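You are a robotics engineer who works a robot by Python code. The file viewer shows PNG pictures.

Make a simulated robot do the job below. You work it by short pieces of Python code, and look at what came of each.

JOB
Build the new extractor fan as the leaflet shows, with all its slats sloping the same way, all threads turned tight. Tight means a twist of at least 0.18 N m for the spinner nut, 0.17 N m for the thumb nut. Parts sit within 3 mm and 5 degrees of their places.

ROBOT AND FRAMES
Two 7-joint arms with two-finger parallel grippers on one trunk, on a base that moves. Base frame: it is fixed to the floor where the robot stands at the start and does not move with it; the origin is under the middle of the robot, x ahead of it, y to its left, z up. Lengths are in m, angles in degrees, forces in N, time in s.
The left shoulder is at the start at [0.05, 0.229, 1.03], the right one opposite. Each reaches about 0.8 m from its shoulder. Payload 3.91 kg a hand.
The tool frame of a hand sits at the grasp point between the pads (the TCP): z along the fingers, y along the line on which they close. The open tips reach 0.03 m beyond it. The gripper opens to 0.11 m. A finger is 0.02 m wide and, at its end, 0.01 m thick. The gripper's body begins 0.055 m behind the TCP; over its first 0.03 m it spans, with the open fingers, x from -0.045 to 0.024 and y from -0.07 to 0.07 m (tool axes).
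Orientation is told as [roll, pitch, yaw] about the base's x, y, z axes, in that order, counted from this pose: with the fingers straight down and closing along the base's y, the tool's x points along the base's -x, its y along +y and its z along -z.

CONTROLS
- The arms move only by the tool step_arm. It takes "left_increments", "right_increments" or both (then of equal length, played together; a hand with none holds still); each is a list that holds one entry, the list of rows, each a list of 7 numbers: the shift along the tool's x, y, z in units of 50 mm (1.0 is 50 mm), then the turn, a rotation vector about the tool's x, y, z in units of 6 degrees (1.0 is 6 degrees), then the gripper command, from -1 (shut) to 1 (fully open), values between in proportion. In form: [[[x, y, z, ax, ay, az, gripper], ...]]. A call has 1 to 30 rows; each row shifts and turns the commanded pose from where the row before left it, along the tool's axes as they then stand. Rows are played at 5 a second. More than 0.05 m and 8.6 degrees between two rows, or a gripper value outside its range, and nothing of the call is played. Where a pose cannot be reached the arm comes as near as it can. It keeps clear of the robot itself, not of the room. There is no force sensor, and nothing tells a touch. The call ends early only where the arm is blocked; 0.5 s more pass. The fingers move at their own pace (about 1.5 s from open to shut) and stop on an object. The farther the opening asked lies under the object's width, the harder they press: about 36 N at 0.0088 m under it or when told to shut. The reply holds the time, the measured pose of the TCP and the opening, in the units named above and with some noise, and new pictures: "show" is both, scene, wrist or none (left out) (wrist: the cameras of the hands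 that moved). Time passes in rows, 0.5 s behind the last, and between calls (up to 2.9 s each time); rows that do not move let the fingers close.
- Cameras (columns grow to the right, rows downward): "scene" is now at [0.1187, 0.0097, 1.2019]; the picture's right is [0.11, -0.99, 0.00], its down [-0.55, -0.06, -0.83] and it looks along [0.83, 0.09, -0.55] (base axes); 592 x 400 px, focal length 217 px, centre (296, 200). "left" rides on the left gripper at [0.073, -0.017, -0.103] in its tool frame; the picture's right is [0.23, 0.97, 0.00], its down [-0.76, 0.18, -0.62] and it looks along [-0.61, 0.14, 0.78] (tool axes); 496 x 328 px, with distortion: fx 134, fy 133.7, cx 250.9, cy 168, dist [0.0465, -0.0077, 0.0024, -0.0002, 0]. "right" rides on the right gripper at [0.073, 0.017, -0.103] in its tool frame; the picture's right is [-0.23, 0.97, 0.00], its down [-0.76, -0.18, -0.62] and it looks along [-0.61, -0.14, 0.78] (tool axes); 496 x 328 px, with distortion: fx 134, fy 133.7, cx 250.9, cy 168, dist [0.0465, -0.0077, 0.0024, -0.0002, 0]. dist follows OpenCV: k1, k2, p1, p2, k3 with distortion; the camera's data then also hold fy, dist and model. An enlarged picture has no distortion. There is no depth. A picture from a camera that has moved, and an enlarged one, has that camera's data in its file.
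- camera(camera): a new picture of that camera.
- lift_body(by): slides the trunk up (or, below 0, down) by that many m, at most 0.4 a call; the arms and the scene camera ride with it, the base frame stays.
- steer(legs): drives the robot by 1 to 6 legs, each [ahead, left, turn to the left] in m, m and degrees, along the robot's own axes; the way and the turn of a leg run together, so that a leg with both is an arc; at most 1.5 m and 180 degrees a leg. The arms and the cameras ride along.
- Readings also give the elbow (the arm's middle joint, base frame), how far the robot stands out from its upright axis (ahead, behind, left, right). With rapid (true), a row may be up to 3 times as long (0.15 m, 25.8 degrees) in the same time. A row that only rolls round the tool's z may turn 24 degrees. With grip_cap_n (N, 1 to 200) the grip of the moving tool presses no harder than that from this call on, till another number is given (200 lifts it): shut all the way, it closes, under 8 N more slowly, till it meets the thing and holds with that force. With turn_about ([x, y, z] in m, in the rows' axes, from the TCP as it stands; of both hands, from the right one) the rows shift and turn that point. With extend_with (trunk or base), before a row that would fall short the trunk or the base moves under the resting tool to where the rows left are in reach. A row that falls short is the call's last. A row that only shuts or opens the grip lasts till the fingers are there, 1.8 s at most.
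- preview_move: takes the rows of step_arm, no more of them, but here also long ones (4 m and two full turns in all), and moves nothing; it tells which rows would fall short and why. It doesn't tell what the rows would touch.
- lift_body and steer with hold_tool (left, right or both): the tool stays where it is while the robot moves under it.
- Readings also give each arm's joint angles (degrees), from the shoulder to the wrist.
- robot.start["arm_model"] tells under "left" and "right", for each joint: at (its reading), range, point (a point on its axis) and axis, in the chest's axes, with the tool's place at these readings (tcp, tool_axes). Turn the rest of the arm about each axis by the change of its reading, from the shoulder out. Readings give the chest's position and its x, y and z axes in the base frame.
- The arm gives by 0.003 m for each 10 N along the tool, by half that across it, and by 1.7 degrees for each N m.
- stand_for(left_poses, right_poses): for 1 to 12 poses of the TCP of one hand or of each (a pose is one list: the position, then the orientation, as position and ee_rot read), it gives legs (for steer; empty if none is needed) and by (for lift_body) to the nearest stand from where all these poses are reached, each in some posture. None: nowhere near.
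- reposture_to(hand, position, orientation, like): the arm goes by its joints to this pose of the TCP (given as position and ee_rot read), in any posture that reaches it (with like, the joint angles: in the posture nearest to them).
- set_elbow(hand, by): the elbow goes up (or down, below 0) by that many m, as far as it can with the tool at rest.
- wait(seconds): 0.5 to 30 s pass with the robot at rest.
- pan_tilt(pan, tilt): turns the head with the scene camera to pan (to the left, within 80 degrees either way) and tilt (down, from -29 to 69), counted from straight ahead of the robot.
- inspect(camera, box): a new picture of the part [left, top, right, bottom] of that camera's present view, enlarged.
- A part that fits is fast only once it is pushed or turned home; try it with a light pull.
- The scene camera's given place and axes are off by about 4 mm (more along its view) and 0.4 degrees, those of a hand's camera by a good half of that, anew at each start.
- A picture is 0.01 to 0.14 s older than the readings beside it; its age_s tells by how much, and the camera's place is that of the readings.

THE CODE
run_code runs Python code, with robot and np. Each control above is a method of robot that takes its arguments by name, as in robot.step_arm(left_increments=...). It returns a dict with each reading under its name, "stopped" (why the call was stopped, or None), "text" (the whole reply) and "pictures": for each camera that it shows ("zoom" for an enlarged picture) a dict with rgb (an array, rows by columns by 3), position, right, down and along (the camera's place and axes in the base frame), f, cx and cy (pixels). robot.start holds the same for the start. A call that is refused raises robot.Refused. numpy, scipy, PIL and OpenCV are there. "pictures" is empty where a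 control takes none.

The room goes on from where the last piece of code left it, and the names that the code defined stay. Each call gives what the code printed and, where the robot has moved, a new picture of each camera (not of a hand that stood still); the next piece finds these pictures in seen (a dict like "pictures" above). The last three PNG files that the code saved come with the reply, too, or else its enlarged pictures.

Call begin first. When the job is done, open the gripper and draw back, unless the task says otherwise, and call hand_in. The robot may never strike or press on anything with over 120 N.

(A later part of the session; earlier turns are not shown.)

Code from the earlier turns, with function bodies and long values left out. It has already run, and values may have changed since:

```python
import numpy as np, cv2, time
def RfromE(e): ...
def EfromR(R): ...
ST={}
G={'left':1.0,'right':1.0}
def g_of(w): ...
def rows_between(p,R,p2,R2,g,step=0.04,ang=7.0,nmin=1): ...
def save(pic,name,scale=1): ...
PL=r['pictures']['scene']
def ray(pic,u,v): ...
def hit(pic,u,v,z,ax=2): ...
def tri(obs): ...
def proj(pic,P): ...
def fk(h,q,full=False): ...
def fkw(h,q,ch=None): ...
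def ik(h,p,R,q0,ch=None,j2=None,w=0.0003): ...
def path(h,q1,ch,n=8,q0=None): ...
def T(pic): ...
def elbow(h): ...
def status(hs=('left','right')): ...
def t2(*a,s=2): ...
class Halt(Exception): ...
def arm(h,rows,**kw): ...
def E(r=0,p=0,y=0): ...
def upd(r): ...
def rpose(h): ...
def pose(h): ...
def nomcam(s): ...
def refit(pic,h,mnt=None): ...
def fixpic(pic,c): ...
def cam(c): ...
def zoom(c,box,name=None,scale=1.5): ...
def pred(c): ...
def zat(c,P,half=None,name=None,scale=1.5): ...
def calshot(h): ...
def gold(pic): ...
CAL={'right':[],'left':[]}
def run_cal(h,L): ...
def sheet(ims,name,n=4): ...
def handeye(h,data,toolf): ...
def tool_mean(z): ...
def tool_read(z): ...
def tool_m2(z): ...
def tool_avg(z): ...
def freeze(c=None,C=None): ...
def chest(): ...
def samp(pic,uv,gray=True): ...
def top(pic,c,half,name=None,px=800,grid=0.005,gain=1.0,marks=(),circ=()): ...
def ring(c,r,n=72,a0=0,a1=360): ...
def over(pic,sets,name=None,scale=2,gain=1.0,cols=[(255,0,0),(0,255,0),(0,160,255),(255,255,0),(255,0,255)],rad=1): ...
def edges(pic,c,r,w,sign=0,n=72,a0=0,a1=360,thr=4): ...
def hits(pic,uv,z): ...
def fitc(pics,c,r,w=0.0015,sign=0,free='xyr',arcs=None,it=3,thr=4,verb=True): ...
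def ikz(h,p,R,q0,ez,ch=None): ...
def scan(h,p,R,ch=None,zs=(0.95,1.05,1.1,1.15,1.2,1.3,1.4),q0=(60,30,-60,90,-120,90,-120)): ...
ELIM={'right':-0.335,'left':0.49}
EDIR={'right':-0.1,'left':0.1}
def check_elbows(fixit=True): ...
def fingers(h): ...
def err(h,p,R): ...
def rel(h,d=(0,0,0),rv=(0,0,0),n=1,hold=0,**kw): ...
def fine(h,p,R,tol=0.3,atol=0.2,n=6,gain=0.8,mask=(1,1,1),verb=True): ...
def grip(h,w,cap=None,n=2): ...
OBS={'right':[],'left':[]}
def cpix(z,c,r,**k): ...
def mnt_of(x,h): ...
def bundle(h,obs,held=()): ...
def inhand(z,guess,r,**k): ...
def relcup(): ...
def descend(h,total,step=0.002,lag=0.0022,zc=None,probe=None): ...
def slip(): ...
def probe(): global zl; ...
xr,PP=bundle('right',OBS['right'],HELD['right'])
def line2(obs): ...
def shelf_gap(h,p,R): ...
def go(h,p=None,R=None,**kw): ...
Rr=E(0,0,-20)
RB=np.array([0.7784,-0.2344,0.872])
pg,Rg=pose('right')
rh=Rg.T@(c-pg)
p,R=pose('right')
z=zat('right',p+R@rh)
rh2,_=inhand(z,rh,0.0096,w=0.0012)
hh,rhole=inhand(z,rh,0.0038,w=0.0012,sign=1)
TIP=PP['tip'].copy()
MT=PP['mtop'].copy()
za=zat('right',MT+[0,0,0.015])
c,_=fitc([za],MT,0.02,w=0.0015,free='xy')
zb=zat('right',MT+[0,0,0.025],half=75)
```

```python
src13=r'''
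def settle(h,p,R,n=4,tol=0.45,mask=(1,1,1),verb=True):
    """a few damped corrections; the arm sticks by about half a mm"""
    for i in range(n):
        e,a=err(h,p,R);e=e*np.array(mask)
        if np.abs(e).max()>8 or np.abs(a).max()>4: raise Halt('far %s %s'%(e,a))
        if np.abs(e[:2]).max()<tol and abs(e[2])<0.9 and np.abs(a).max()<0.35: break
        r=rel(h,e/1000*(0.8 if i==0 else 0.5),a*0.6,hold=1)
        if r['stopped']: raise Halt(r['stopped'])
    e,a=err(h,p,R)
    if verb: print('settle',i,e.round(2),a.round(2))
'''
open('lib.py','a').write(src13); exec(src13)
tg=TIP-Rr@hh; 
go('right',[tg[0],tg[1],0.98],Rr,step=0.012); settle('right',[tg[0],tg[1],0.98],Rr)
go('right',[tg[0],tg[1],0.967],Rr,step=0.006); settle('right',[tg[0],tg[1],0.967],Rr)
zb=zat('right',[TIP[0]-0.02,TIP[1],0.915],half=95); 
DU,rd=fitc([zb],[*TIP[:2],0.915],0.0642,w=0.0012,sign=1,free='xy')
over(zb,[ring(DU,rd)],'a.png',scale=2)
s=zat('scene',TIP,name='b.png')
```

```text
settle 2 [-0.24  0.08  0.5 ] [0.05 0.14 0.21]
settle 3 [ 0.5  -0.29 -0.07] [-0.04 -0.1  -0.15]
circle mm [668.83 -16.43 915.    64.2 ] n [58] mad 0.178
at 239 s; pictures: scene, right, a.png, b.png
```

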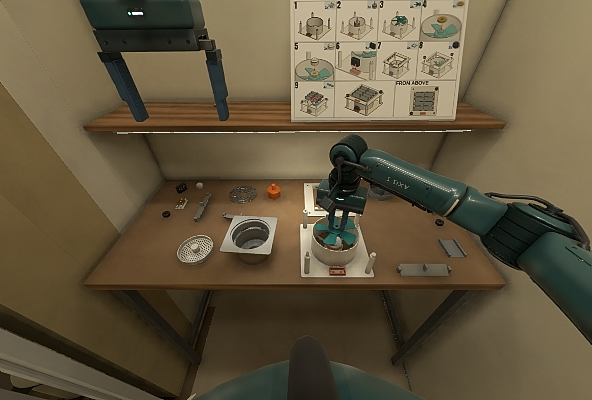

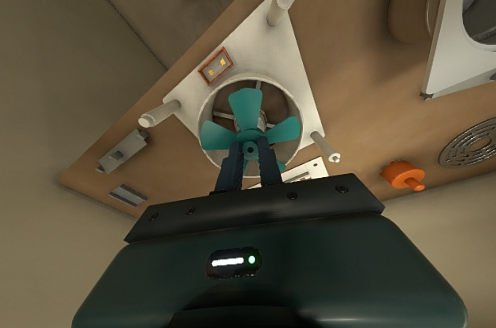

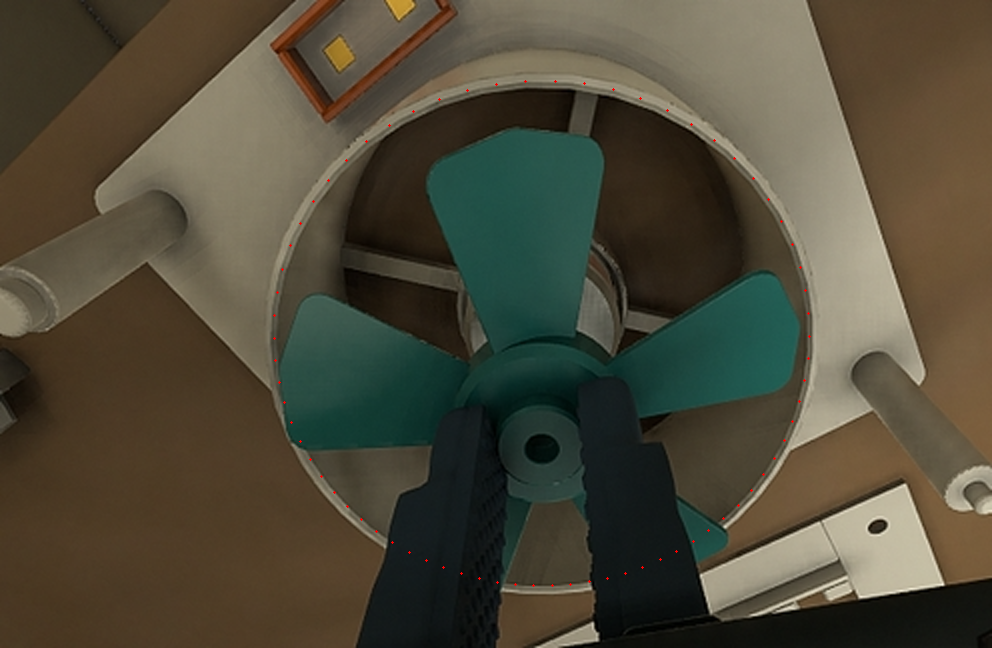

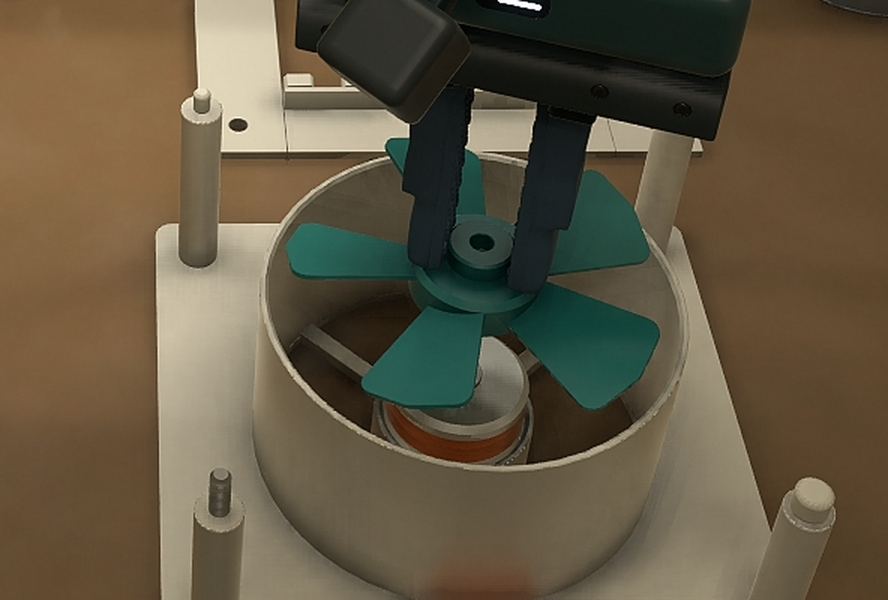

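```python
def probe():
    global zl
    p,R=pose('right');zl=zat('right',p+R@hh);zl['hand']='right';m,_=inhand(zl,hh,rhole,w=0.0015,sign=1,free='xy',verb=False);return ((m-hh)*1000).round(2)[:2]
rel('right',[0.0004,-0.0002,0])
zc=descend('right',0.016,step=0.002,lag=0.0022,zc=0.967,probe=probe)
save(zl,'a.png',2)
```

```text
cmd 965.0 [667.7 -16.3 965.4] [ -0.    0.1 -19.9] lag 0.4 0.0185 [-0.06 -0.06]
cmd 963.0 [668.7 -16.7 963.7] [  0.   -0.  -19.9] lag 0.7 0.0185 [-0.06 -0.02]
cmd 961.0 [668.5 -17.4 961.5] [  0.    0.  -19.9] lag 0.5 0.0185 [-0.06 -0.06]
cmd 959.0 [668.3 -17.5 959.2] [ -0.    0.1 -20. ] lag 0.2 0.0185 [-0.05 -0.06]
cmd 957.0 [668.3 -17.  958.4] [  0.1   0.1 -20. ] lag 1.4 0.0185 [-0.06 -0.07]
cmd 955.0 [667.8 -17.7 955.3] [  0.    0.1 -19.9] lag 0.3 0.0185 [-0.12 -0.07]
cmd 953.0 [667.8 -17.  954. ] [  0.1   0.1 -20. ] lag 1.0 0.0185 [-0.12 -0.08]
cmd 951.0 [667.6 -17.4 951.1] [ -0.1   0.1 -19.9] lag 0.1 0.0185 [-0.12 -0.08]
at 244 s; pictures: scene, right, a.png
```

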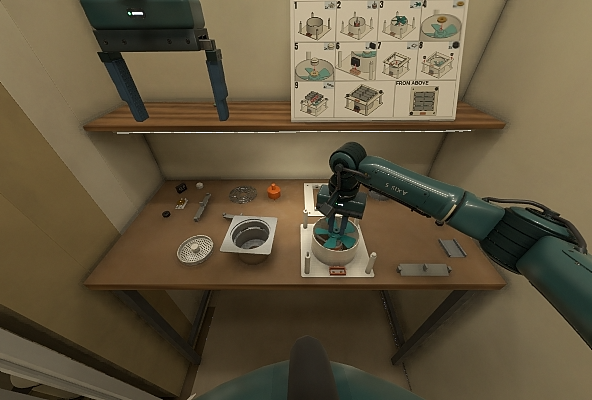

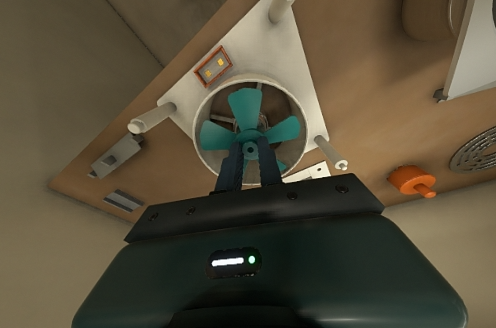

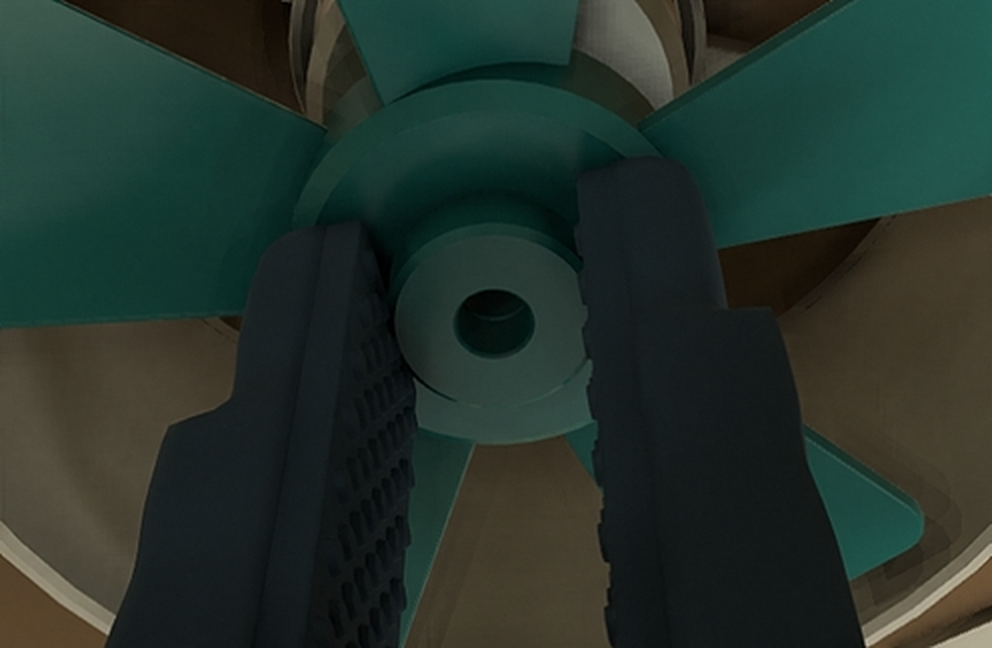

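```python
rel('right',[0,0.0006,0])
zc=descend('right',0.028,step=0.002,lag=0.0028,zc=zc,probe=probe)
save(zl,'a.png',2)
```

```text
cmd 949.0 [667.1 -15.9 950.1] [  0.    0.  -19.9] lag 1.1 0.0185 [-0.11 -0.08]
cmd 947.0 [668.  -15.7 948. ] [ -0.    0.1 -19.9] lag 1.0 0.0185 [-0.11 -0.08]
cmd 945.0 [668.2 -16.3 945.8] [  0.   0. -20.] lag 0.8 0.0185 [-0.09 -0.09]
cmd 943.0 [668.  -16.6 944.2] [ -0.    0.1 -19.9] lag 1.2 0.0185 [-0.07 -0.09]
cmd 941.0 [668.2 -16.7 941.9] [ -0.    0.1 -20. ] lag 0.9 0.0185 [-0.11 -0.09]
cmd 939.0 [667.6 -15.8 939.2] [ -0.    0.1 -19.9] lag 0.2 0.0185 [-0.07 -0.1 ]
cmd 937.0 [667.9 -15.9 937.6] [ -0.    0.1 -19.9] lag 0.6 0.0185 [-0.04 -0.1 ]
cmd 935.0 [668.4 -16.7 935.4] [ -0.    0.2 -19.9] lag 0.4 0.0185 [-0.08 -0.1 ]
cmd 933.0 [668.5 -16.6 933.6] [  0.   -0.  -19.9] lag 0.6 0.0185 [-0.01 -0.08]
cmd 931.0 [669.4 -17.2 931.4] [ -0.1   0.1 -20. ] lag 0.4 0.0185 [-0.11 -0.09]
cmd 929.0 [668.8 -16.8 929.4] [ -0.1   0.1 -19.9] lag 0.4 0.0185 [-0.05 -0.09]
cmd 927.0 [669.  -17.1 928.5] [ -0.1   0.1 -20. ] lag 1.5 0.0185 [-0.02 -0.09]
cmd 925.0 [669.  -17.  928.3] [ -0.1   0.  -19.9] lag 3.3 0.0185 [-0.05 -0.1 ]
at 251 s; pictures: scene, right, a.png
```

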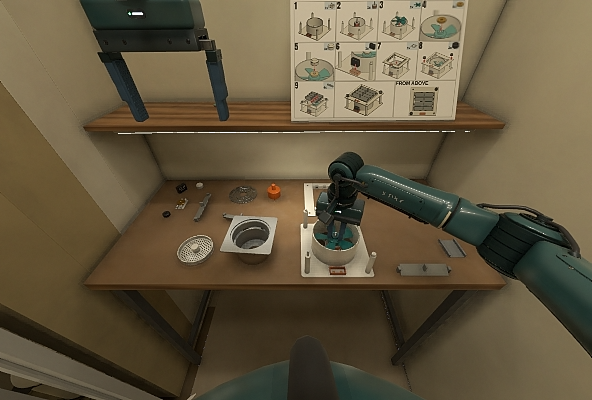

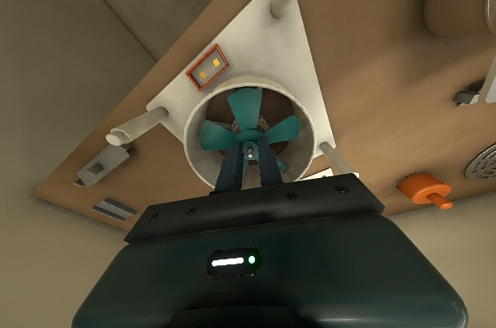

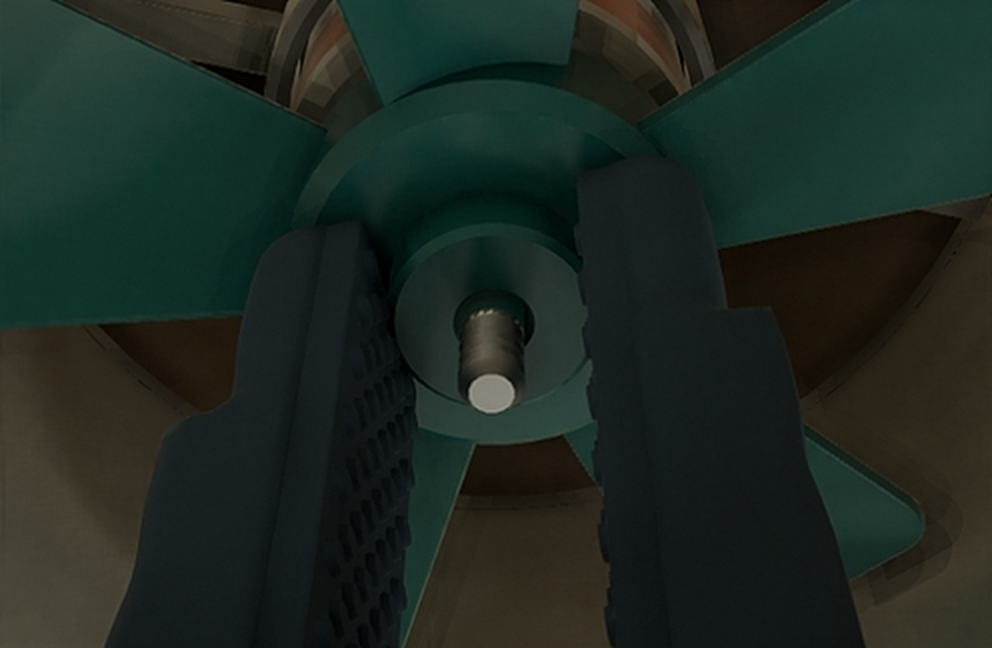

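```python
zc=descend('right',0.003,step=0.0015,lag=0.008,zc=zc,probe=probe)
for i in range(5):
    r=rel('right',[0,0,0.0019],hold=1); zc+=0.0019; p,R=pose('right'); print('cmd %.1f'%(zc*1000),(p*1000).round(1),probe())
save(zl,'a.png',2)
```

```text
cmd 923.5 [669.2 -17.  928.5] [ -0.1  -0.2 -20.1] lag 5.0 0.0185 [-0.04 -0.06]
cmd 922.0 [669.4 -16.4 926.9] [ -0.2  -0.1 -20. ] lag 4.9 0.0185 [-0.06 -0.1 ]
cmd 923.9 [669.2 -16.7 927.9] [-0.06 -0.11]
cmd 925.8 [668.9 -16.3 928.1] [-0.08 -0.04]
cmd 927.7 [668.6 -16.1 928.2] [-0.09 -0.05]
cmd 929.6 [668.4 -16.3 929.1] [-0.12 -0.04]
cmd 931.5 [668.5 -15.7 931. ] [-0.07 -0.03]
at 255 s; pictures: scene, a.png
```

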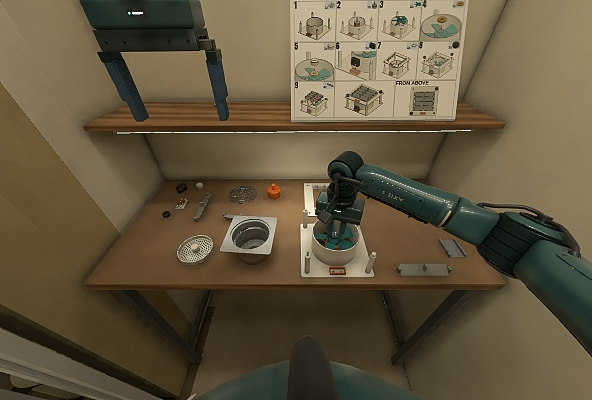

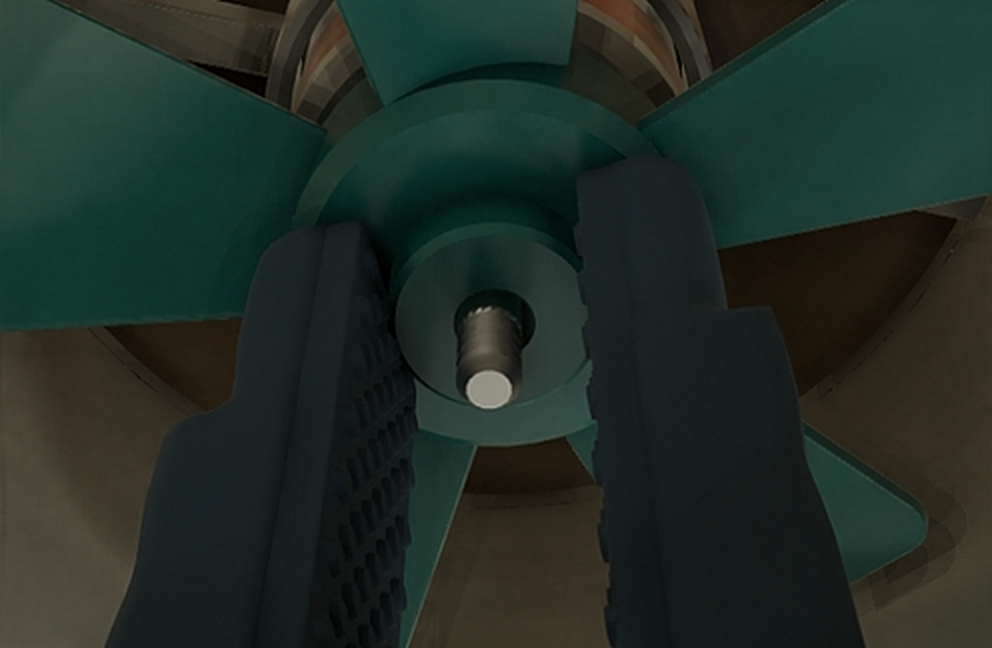

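```python
rel('right',[0,0,-0.0055],n=3,hold=1); status(('right',)); rel('right',[0,0,0.0018],hold=1)
grip('right',0.034,n=3)
go('right',[0.668,-0.016,0.965],Rr,step=0.012); upd(robot.wait(seconds=0.5))
VB=[zat('right',TIP-[0,0,0.01])]
go('right',[0.668,-0.016,0.965],E(0,0,-130),ang=8,chunk=8); upd(robot.wait(seconds=0.5))
VB.append(zat('right',TIP-[0,0,0.01]))
BT,_=fitc(VB,[*TIP[:2],0.907],0.009,w=0.0008,free='xyzr')
TP,_=fitc(VB,TIP,0.002,w=0.0007,free='xyzr')
sheet([over(z,[ring(BT,0.009,36),ring(TP,0.002,12)],scale=1.8,gain=1.3) for z in VB],'a.png',2)
```

```text
right [ 0.6686 -0.0153  0.9294] [  0.1   0.  -19.9] open 0.0185 J [67.4, 22.4, -72.5, 79.8, -112.0, 94.1, -106.8] el [ 0.474 -0.246  1.103]
chest [0.1513 0.0853 1.2124] hd 8.2 out [0.565, 0.295, 0.456, 0.4] t 255.8
opening 0.0334
circle mm [668.11 -15.98 906.05   9.68] n [71, 52] mad 0.139
circle mm [667.97 -15.27 918.69   1.96] n [55, 51] mad 0.162
at 263 s; pictures: scene, right, a.png
```

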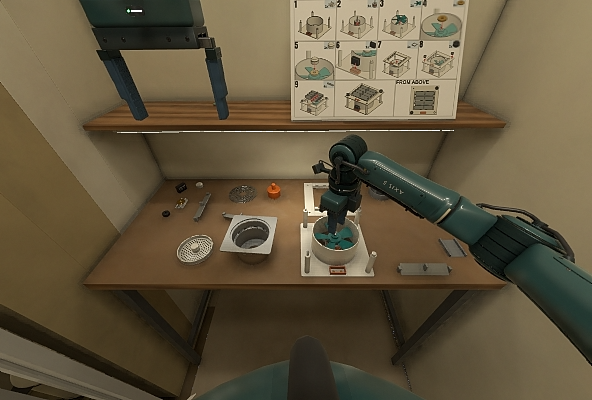

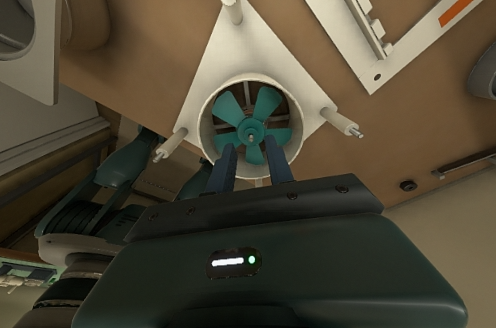

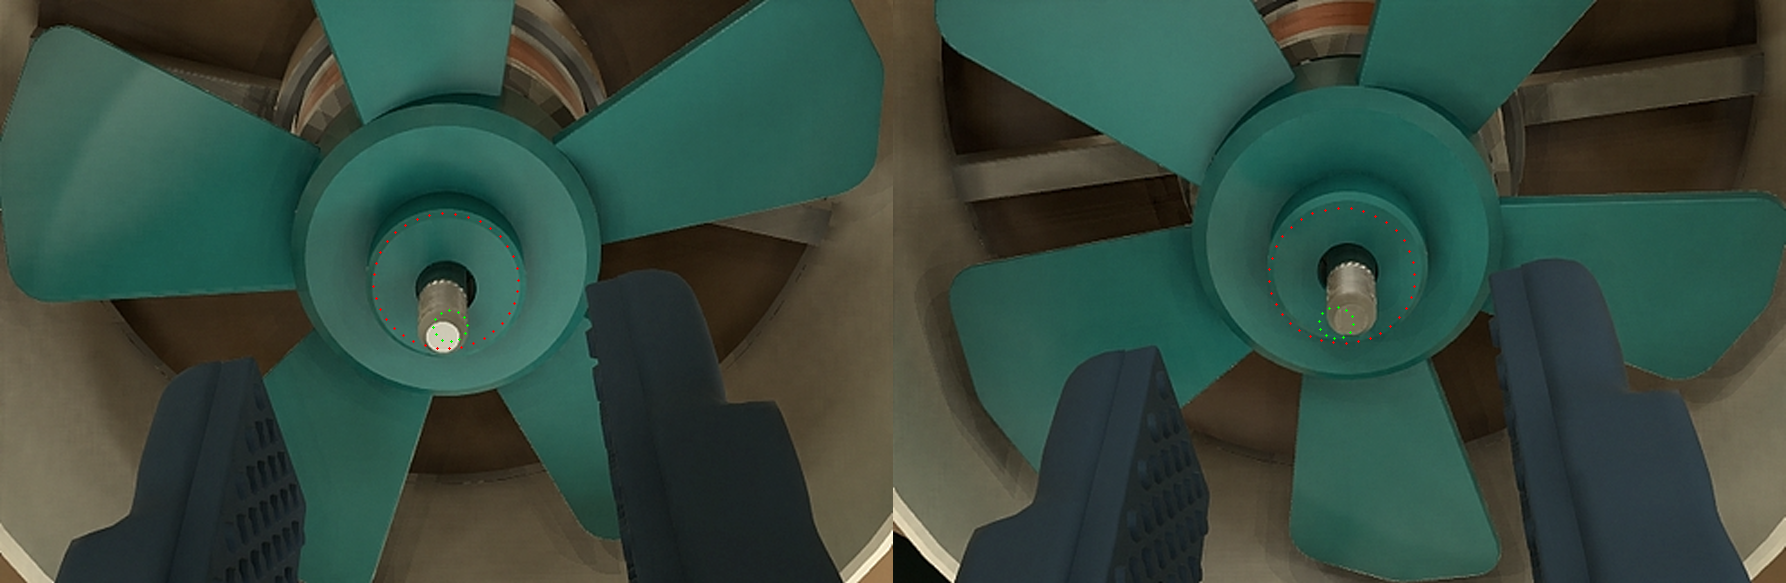

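```python
go('right',[0.66,-0.03,1.02],E(0,0,-60),ang=8,chunk=5)
go('right',[0.60,-0.14,1.04],E(0,-20,-20),chunk=3); status(('right',))
go('right',[0.58,-0.17,1.06],E(0,-45,0),chunk=3)
r=upd(robot.set_elbow(hand='right',by=-0.15)); status()
ch=(np.array([0.30,0.06,1.21]),np.eye(3))
q0=(60,30,-60,90,-120,90,-120)
scan('left',[0.92,0.53,0.89],E(0,-25,0),ch,zs=(1.0,1.1,1.2),q0=q0)
scan('left',[0.94,0.455,0.882],E(0,-25,0),ch,zs=(1.0,1.1,1.2),q0=q0)
scan('left',[0.82,0.485,0.885],E(0,-15,0),ch,zs=(1.0,1.1,1.2),q0=q0)
scan('left',[0.72,0.45,0.98],E(0,-15,0),ch,zs=(1.0,1.1,1.2),q0=q0)
scan('left',[0.667,-0.016,0.99],E(0,-15,0),ch,zs=(1.0,1.1,1.2),q0=q0)
```

```text
right [ 0.6    -0.1409  1.0426] [ -0.2 -19.9 -19.9] open 0.0334 J [52.5, 42.3, -42.6, 120.1, -127.6, 115.0, -108.1] el [ 0.4   -0.341  1.078]
chest [0.1513 0.0853 1.212 ] hd 8.2 out [0.488, 0.295, 0.456, 0.499] t 271.0
left [0.5923 0.2552 1.2834] [-0.  -0.1 -0.1] open 0.1098 J [131.4, 34.3, -100.9, 85.5, -56.9, 105.4, -127.6] el [0.407 0.472 1.385]
right [ 0.5805 -0.1693  1.0588] [  0.  -45.   -0.3] open 0.0334 J [17.8, 18.1, -1.2, 139.9, -163.6, 110.4, -164.4] el [ 0.308 -0.24   0.933]
chest [0.1513 0.0853 1.2091] hd 8.2 out [0.488, 0.295, 0.455, 0.383] t 276.3
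left [0.92, 0.53, 0.89] [  0. -25.   0.]
    [  78.   51. -100.   55.  -90.   44. -172.] err 1.3 2.6 el [0.553 0.519 1.163] wr [0.836 0.522 1.061]
    [  78.   51. -100.   55.  -90.   44. -172.] err 1.3 2.6 el [0.554 0.519 1.163] wr [0.836 0.522 1.061]
    [  78.   51. -100.   55.  -90.   44. -172.] err 1.3 2.6 el [0.554 0.519 1.164] wr [0.836 0.522 1.061]
left [0.94, 0.455, 0.882] [  0. -25.   0.]
    [  55.   40.  -50.   56. -124.   63. -172.] err 0.0 0.0 el [0.561 0.475 1.078] wr [0.86  0.455 1.054]
    [  61.   43.  -64.   56. -115.   58. -169.] err 0.0 0.0 el [0.564 0.485 1.1  ] wr [0.86  0.455 1.054]
    [  91.   40. -129.   56.  -72.   35. -167.] err 0.0 0.0 el [0.597 0.476 1.2  ] wr [0.86  0.455 1.054]
left [0.82, 0.485, 0.885] [  0. -15.   0.]
    [  30.   47.  -20.   82. -131.   85. -172.] err 0.0 0.0 el [0.474 0.511 1.032] wr [0.771 0.485 1.069]
    [  45.   60.  -52.   82. -115.   71. -163.] err 0.0 0.0 el [0.479 0.549 1.1  ] wr [0.771 0.485 1.069]
    [  90.   62. -116.   82.  -93.   50. -157.] err 0.0 0.0 el [0.51  0.555 1.2  ] wr [0.771 0.485 1.069]
left [0.72, 0.45, 0.98] [  0. -15.   0.]
    [  14.   44.    6.  115. -132.  111. -166.] err 0.0 0.0 el [0.425 0.505 1.   ] wr [0.671 0.45  1.164]
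    [  17.   68.  -13.  115. -115.   90. -152.] err 0.0 0.0 el [0.404 0.574 1.1  ] wr [0.671 0.45  1.164]
    [  79.   83.  -88.  115. -103.   71. -145.] err 0.0 0.0 el [0.409 0.594 1.2  ] wr [0.671 0.45  1.164]
left [0.667, -0.016, 0.99] [  0. -15.   0.]
    [  59.   -2.  -70.  104. -135.  115.  -93.] err 0.0 0.0 el [0.618 0.261 1.056] wr [ 0.618 -0.016  1.174]
    [  68.    1.  -78.  104. -124.  107.  -86.] err 0.0 0.0 el [0.64  0.275 1.1  ] wr [ 0.618 -0.016  1.174]
    [  88.    2.  -95.  104. -107.   88.  -77.] err 0.0 0.0 el [0.66  0.281 1.2  ] wr [ 0.618 -0.016  1.174]
at 276 s; pictures: scene, right
```

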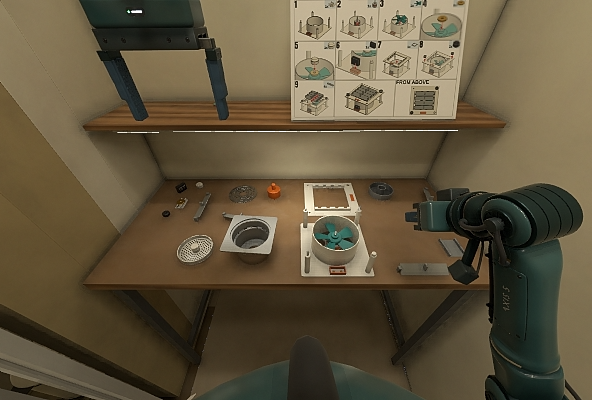

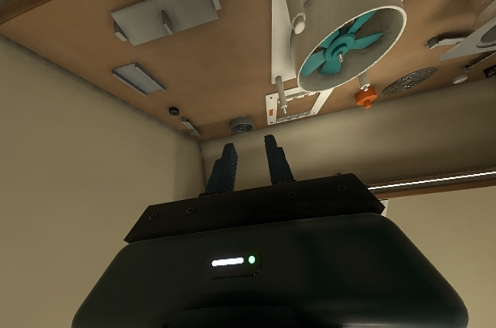

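```python
PL_=T(PL)
def vline(obs):
    A=[];b=[]
    for p,u,v in obs:
        o,d=ray(p,u,v);n=np.array([-d[1],d[0]]);n/=np.linalg.norm(n);A.append(n);b.append(n@o[:2])
    x=np.linalg.lstsq(np.array(A),np.array(b),rcond=None)[0];return x,((np.array(A)@x-b)*1000).round(1)
r=upd(robot.pan_tilt(pan=70,tilt=25)); PL2=T(r['pictures']['scene']); save(PL2,'a.png',2); save(PL_,'b.png',2)
```

```text
at 278 s; pictures: scene, a.png, b.png
```

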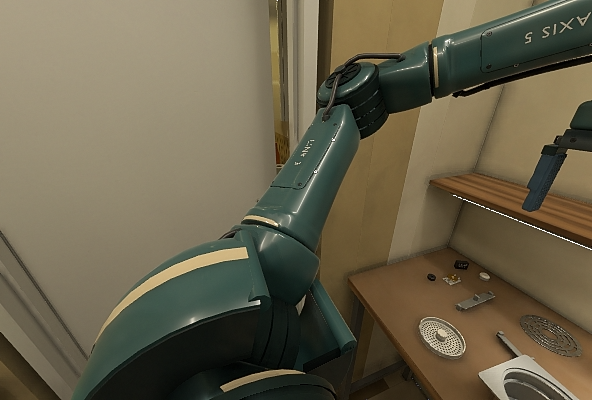

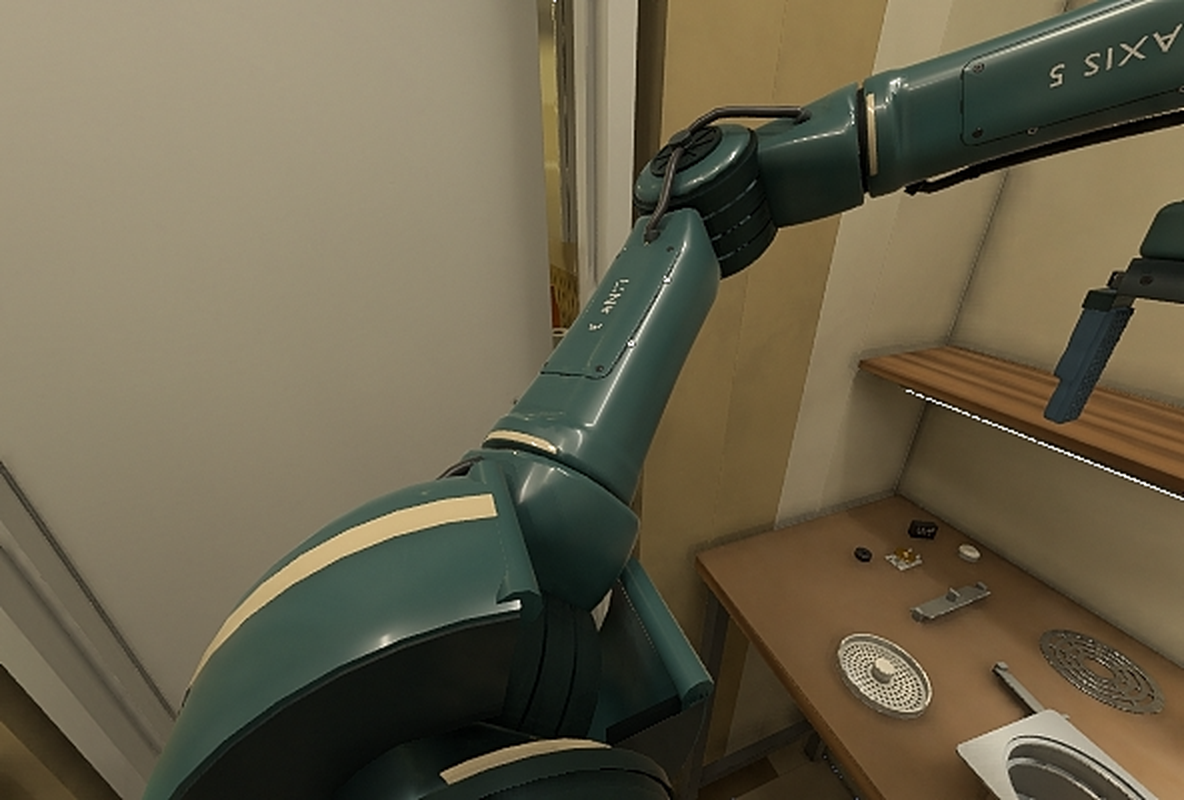

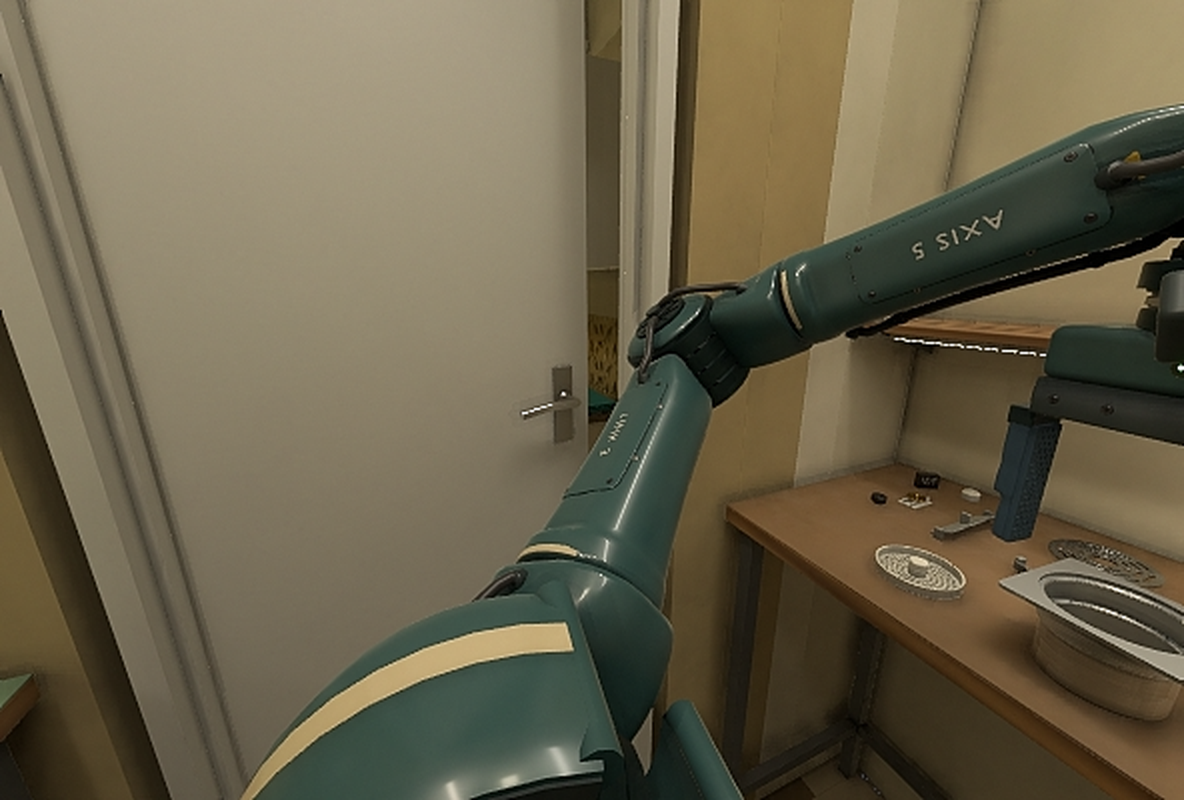

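```python
print('tan/white',vline([(PL_,853/2,0),(PL_,795/2,485/2),(PL2,887/2,0),(PL2,776/2,520/2)]))
print('door frame',vline([(PL_,682/2,0),(PL_,671/2,290/2),(PL2,638/2,0),(PL2,635/2,160/2)]))
print('table FL',tri([(PL_,727/2,504/2),(PL2,697/2,553/2)]), hit(PL2,776/2,528/2,0.853),hit(PL2,898/2,494/2,0.853))
r=upd(robot.pan_tilt(pan=0,tilt=48))
go('left',[0.56,0.12,1.10],E(0,0,0),w=0.06,chunk=3); status(('left',))
```

```text
tan/white (array([0.6707, 0.5849]), array([-4.9,  3. , -2.2,  4.1]))
door frame (array([0.4259, 0.6303]), array([-1.6,  1.5, -1.2,  1.3]))
table FL (array([0.571 , 0.6341, 0.8495]), [0.51, 0.51]) [0.7365 0.6341 0.853 ] [1.037  0.6297 0.853 ]
left [0.5592 0.1184 1.1013] [-0.  -0.2 -0.1] open 0.0606 J [117.0, 20.0, -106.3, 102.0, -66.4, 79.1, -103.9] el [0.47  0.402 1.342]
chest [0.1513 0.0853 1.2094] hd 8.2 out [0.458, 0.295, 0.377, 0.384] t 282.8
at 283 s; pictures: scene, left
```

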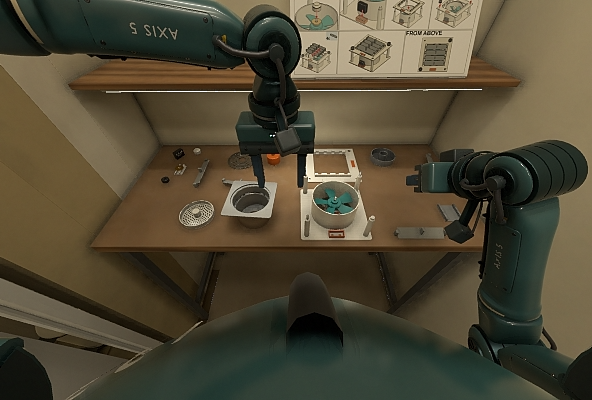

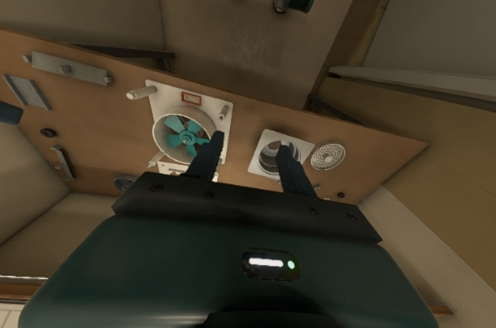

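```python
r=upd(robot.steer(legs=[[0.145,-0.06,0]])); print(r['text'][-420:])
CHS=[]
def refreeze():
    global CHS
    CHS=[np.array(ST['chest position'])]; freeze()
upd(robot.wait(seconds=1.0)); refreeze(); status(); S6=cam('scene')
print(hit(S6,*proj(S6,[0.586,-0.016,0.854])[0],0.854))
```

```text
.1]
right_opening: 0.0334
right_joint angles: [17.8, 18.2, -1.3, 139.9, -163.7, 110.2, -164.2]
right_elbow: [0.499, -0.2289, 0.9318]
trunk travel left (down, up): [-0.43, 0.073]
robot x, y, heading: [0.293, 0.0672, 8.5]
stands out: [0.458, 0.295, 0.377, 0.384]
chest position: [0.2929, 0.0671, 1.2099]
chest axes: [[0.9893, 0.1461, -0.0003], [-0.1461, 0.9893, 0.0002], [0.0004, -0.0001, 1.0]]
head pan, tilt: [0.0, 47.9]
left [0.7078 0.0577 1.102 ] [-0.1 -0.2  0. ] open 0.0606 J [117.0, 20.1, -106.3, 102.0, -66.4, 79.1, -104.0] el [0.617 0.343 1.341]
right [ 0.7297 -0.2305  1.0599] [  0.  -45.2  -0.3] open 0.0334 J [17.8, 18.2, -1.3, 139.9, -163.7, 110.2, -164.2] el [ 0.461 -0.304  0.936]
chest [0.2997 0.0235 1.2099] hd 8.5 out [0.458, 0.295, 0.378, 0.384] t 285.5
[ 0.586 -0.016  0.854]
at 285 s; pictures: scene, right, left
```

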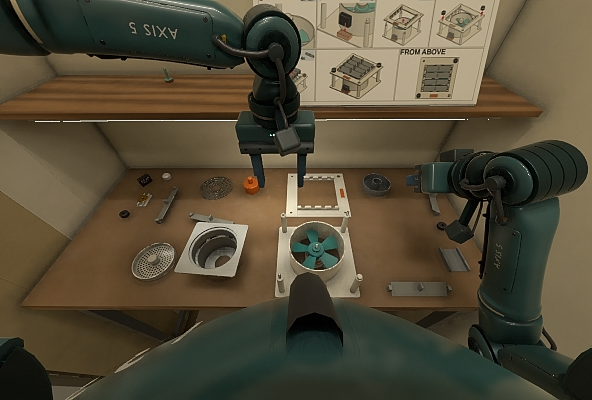

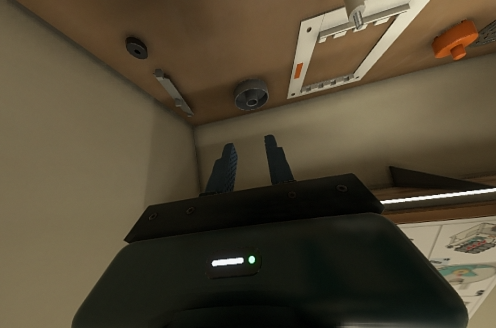

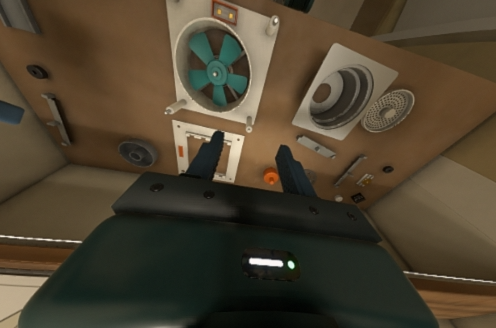

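```python
ELIM['left']=0.515
def check_elbows(fixit=True):
    for h,s in(('right',-1),('left',1)):
        if fixit and s*elbow(h)[1]>s*ELIM[h]:
            try: upd(robot.set_elbow(hand=h,by=EDIR[h]))
            except robot.Refused as e: print('set_elbow refused',e)
    if elbow('right')[1]<-0.365 or elbow('left')[1]>0.545:
        status(); raise Halt('elbow near wall')
G['left']=1.0; GOLD=np.array([0.586,-0.0156,0.8546])
ims=[]; LT=[]
def yawto(h,p,e,y0):
    n=int(abs(e[2]-y0)//120)+1
    for y in np.linspace(y0,e[2],n+1)[1:]: go(h,p,E(e[0],e[1],y),chunk=8,ang=8)
y0=0
for p,e in [([0.667,0.0,1.0],[0,0,0]),([0.63,-0.016,0.985],[0,0,20]),([0.62,0.0,1.0],[0,-12,45]),([0.60,-0.03,0.985],[0,0,90]),([0.64,0.04,1.03],[10,0,90]),([0.58,0.0,1.0],[0,0,150]),([0.57,-0.02,1.0],[0,0,210]),([0.62,-0.02,0.99],[0,0,275]),([0.60,0.0,1.08],[0,0,270])]:
    yawto('left',p,e,y0); y0=e[2]
    z=calshot('left'); im=z['rgb'].copy()
    for q in gold(z): cv2.circle(im,(int(q[0]),int(q[1])),2,(0,0,255),-1)
    ims.append(cv2.resize(im,(372,243))); LT.append(zat('left',TIP))
sheet(ims,'a.png',3); sheet([over(z,[TIP[None]],scale=1,gain=1.3) for z in LT],'b.png',3); status(('left',))
```

```text
[0.6667 0.0007 1.0004] [-0.  -0.2  0.1] [-0.1189 -0.1803  0.8583] [array([ 0.5893, -0.026 ]), array([ 0.5893, -0.0065])] [0.65 0.28 1.3 ]
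[ 0.6296 -0.0178  0.9853] [ 0.   0.2 19.9] [-0.2955  0.753   0.0491] [array([ 0.5888, -0.0275]), array([ 0.5889, -0.008 ])] [0.64 0.25 1.31]
[ 0.6201 -0.0003  0.9986] [  0.  -12.1  45.1] [0.3604 1.1271 0.9883] [array([ 0.5874, -0.0253]), array([ 0.5884, -0.0093])] [0.63 0.22 1.34]
[ 0.6004 -0.0276  0.986 ] [-0. -0. 90.] [-1.0907 -1.1287  0.2683] [array([ 0.5885, -0.0277]), array([ 0.5898, -0.0083])] [0.63 0.23 1.33]
[0.6395 0.0404 1.0294] [10.   0.2 89.8] [-0.1525 -0.2403 -0.1028] [] [0.63 0.32 1.33]
[ 0.5815 -0.0014  1.0014] [ -0.4   0.1 150.3] [-0.8397  0.2084 -1.0144] [array([ 0.5889, -0.0275])] [0.6  0.22 1.4 ]
[ 0.5695 -0.0197  1.0005] [   0.1   -0.2 -150.2] [ 0.3136 -0.6594 -2.0996] [array([ 0.5903, -0.0265]), array([ 0.5875, -0.0238]), array([ 0.5876, -0.0069]), array([ 0.5872, -0.004 ]), array([ 0.5891, -0.0034])] [0.56 0.17 1.42]
[ 0.6188 -0.0197  0.9879] [  0.1  -0.1 -84.7] [-1.4797  0.4082  0.1535] [array([ 0.5895, -0.0249]), array([ 0.5892, -0.0051])] [0.55 0.14 1.42]
[0.5997 0.0006 1.0801] [ -0.1   0.1 -90.3] [ 0.1683 -0.0917  0.0609] [array([ 0.5881, -0.0254]), array([ 0.5881, -0.0054])] [0.51 0.21 1.47]
left [0.5997 0.0006 1.0801] [ -0.1   0.1 -90.3] open 0.1098 J [150.0, -5.5, -128.6, 115.3, -28.7, 45.0, 159.6] el [0.512 0.206 1.47 ]
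chest [0.2997 0.0235 1.2108] hd 8.5 out [0.458, 0.295, 0.295, 0.384] t 304.9
at 305 s; pictures: scene, left, a.png, b.png
```

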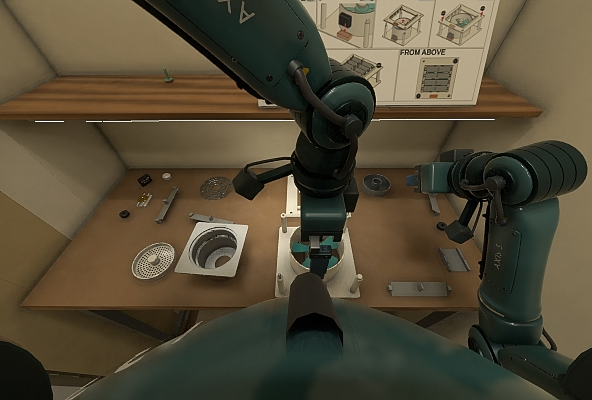

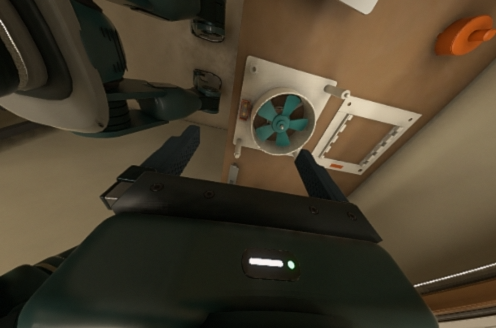

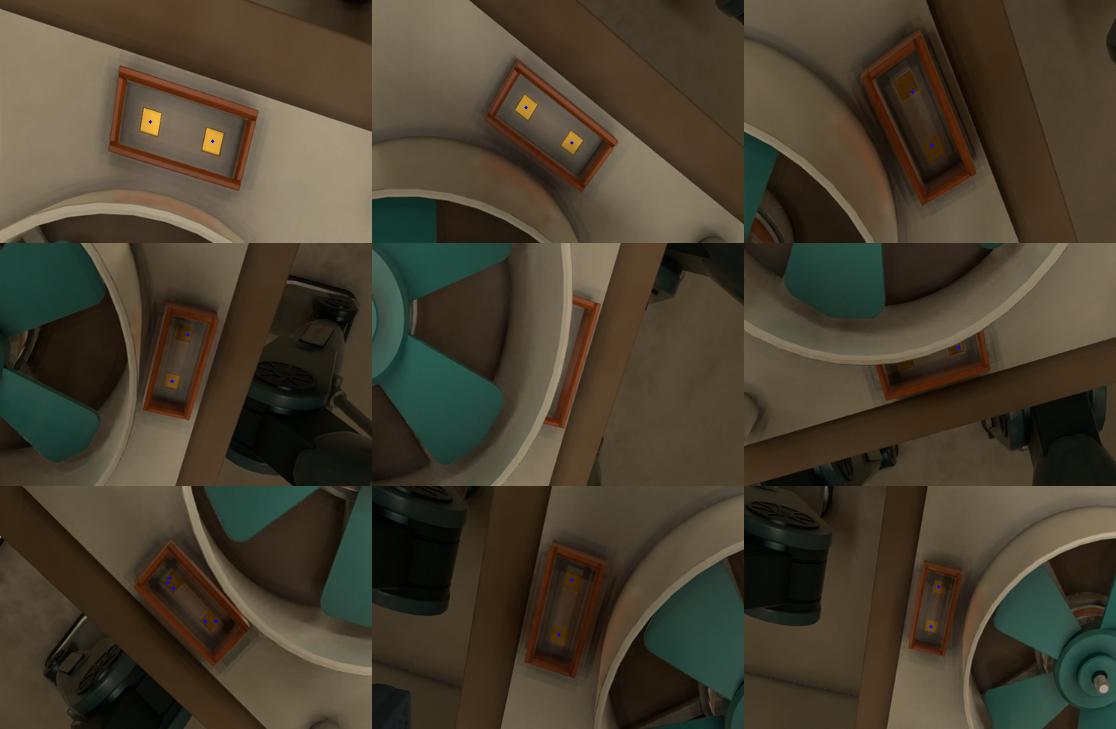

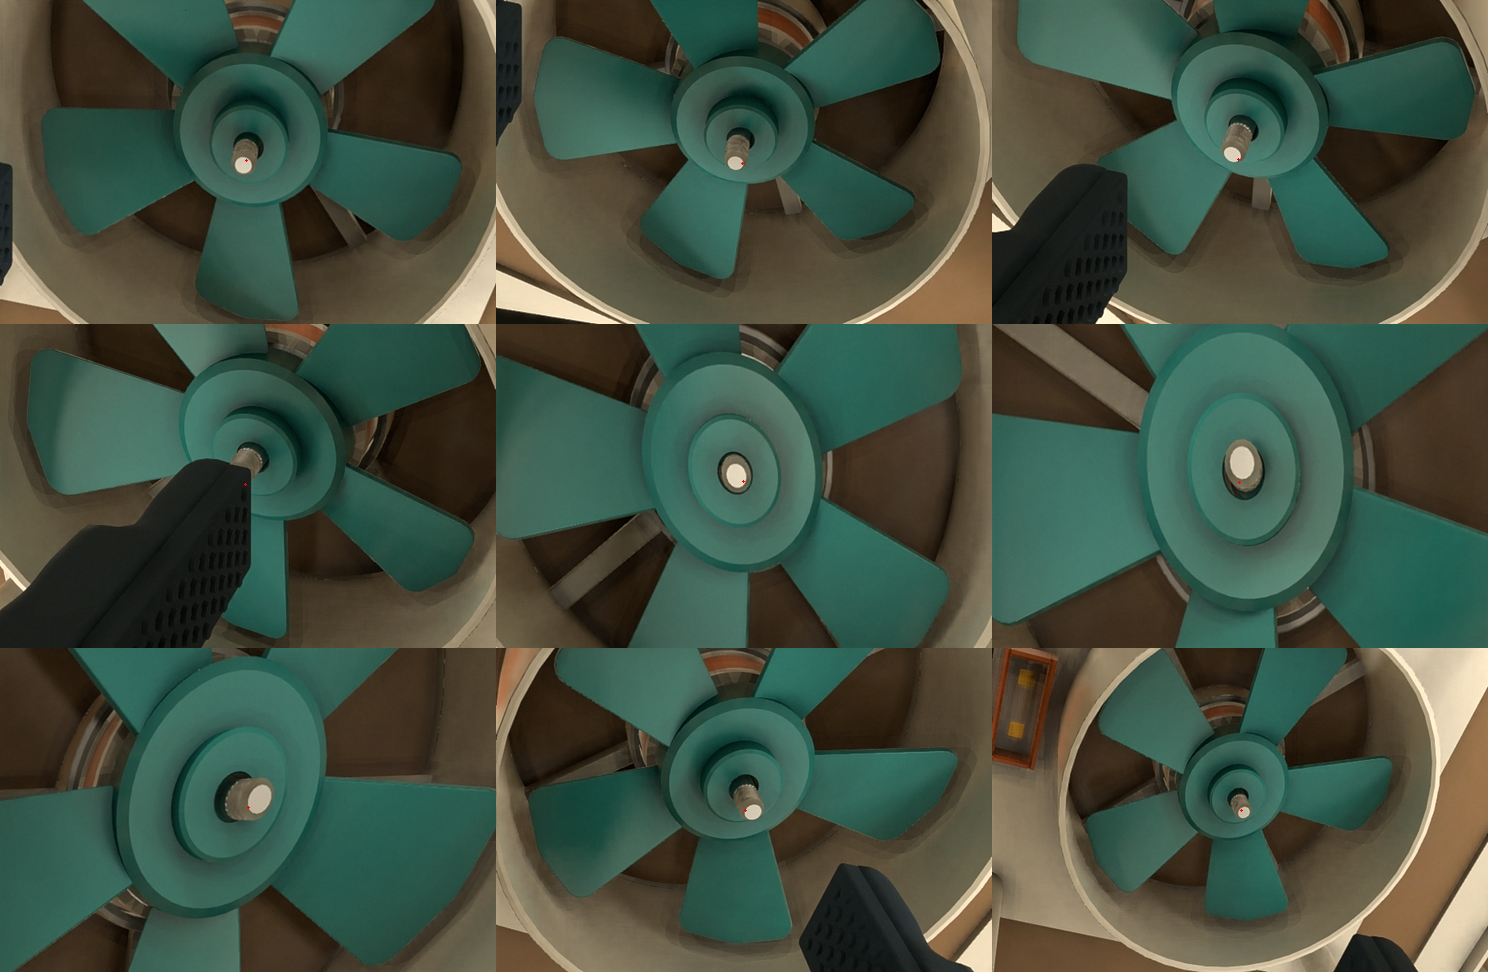

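```python
def tipdisc(z,P=None,rad=0.005):
    P=TIP if P is None else P
    im=z['rgb'].astype(float).min(2);u,v=proj(z,P)[0];k=z['f']*rad/np.linalg.norm(P-z['position'])*1.3
    yy,xx=np.mgrid[:im.shape[0],:im.shape[1]];m=np.hypot(xx-u,yy-v)<k
    b=cv2.GaussianBlur(im,(5,5),1.2)*m;pk=b.max();iy,ix=np.unravel_index(b.argmax(),b.shape)
    n,lab,st,ce=cv2.connectedComponentsWithStats(cv2.morphologyEx(((im>0.8*pk)&m).astype(np.uint8),cv2.MORPH_OPEN,np.ones((3,3),np.uint8)))
    i=1+np.argmax(st[1:,4]);return ce[i]+0.5,st[i,4]
OBS['left']=[]
for i,z in enumerate(LT):
    if i==3: continue
    uv,a=tipdisc(z);print(i,uv.round(1),a);OBS['left'].append(('tip',z,uv))
for z,g in (CAL['left'][0],CAL['left'][1],CAL['left'][-1]):
    for j in(0,1): OBS['left'].append(('g%d'%j,z,g[j]))
xl,PPL=bundle('left',OBS['left'])
go('left',[0.66,0.03,1.02],E(0,0,270),chunk=3); 
yawto('left',[0.667,0.0,1.0],[0,0,30],270); status(('left',))
```

```text
0 [243.3 165.3] 204
1 [239.5 163.3] 159
2 [240.4 154.5] 187
4 [240.4 151.7] 350
5 [250.2 141.7] 473
6 [259.5 151.3] 490
7 [257.1 164.2] 185
8 [252.2 164.6] 100
[-0.94 -1.25 -0.65  0.18  0.46 -0.2 ] [0.56 0.44 1.29 0.14 0.12 0.2 ] norm rms 0.74 held []
g0 [589.12 -26.76 852.12] [0.26 0.29 1.85]
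g1 [589.04  -6.65 851.54] [0.24 0.28 1.8 ]
tip [670.02 -16.17 916.79] [0.27 0.24 1.02]
left [0.6684 0.0001 1.0002] [-0.1  0.1 30.4] open 0.1098 J [108.0, 8.5, -111.9, 104.1, -76.2, 67.7, -60.2] el [0.644 0.279 1.296]
chest [0.2997 0.0235 1.2105] hd 8.5 out [0.458, 0.295, 0.316, 0.384] t 315.5
at 315 s; pictures: scene, left
```

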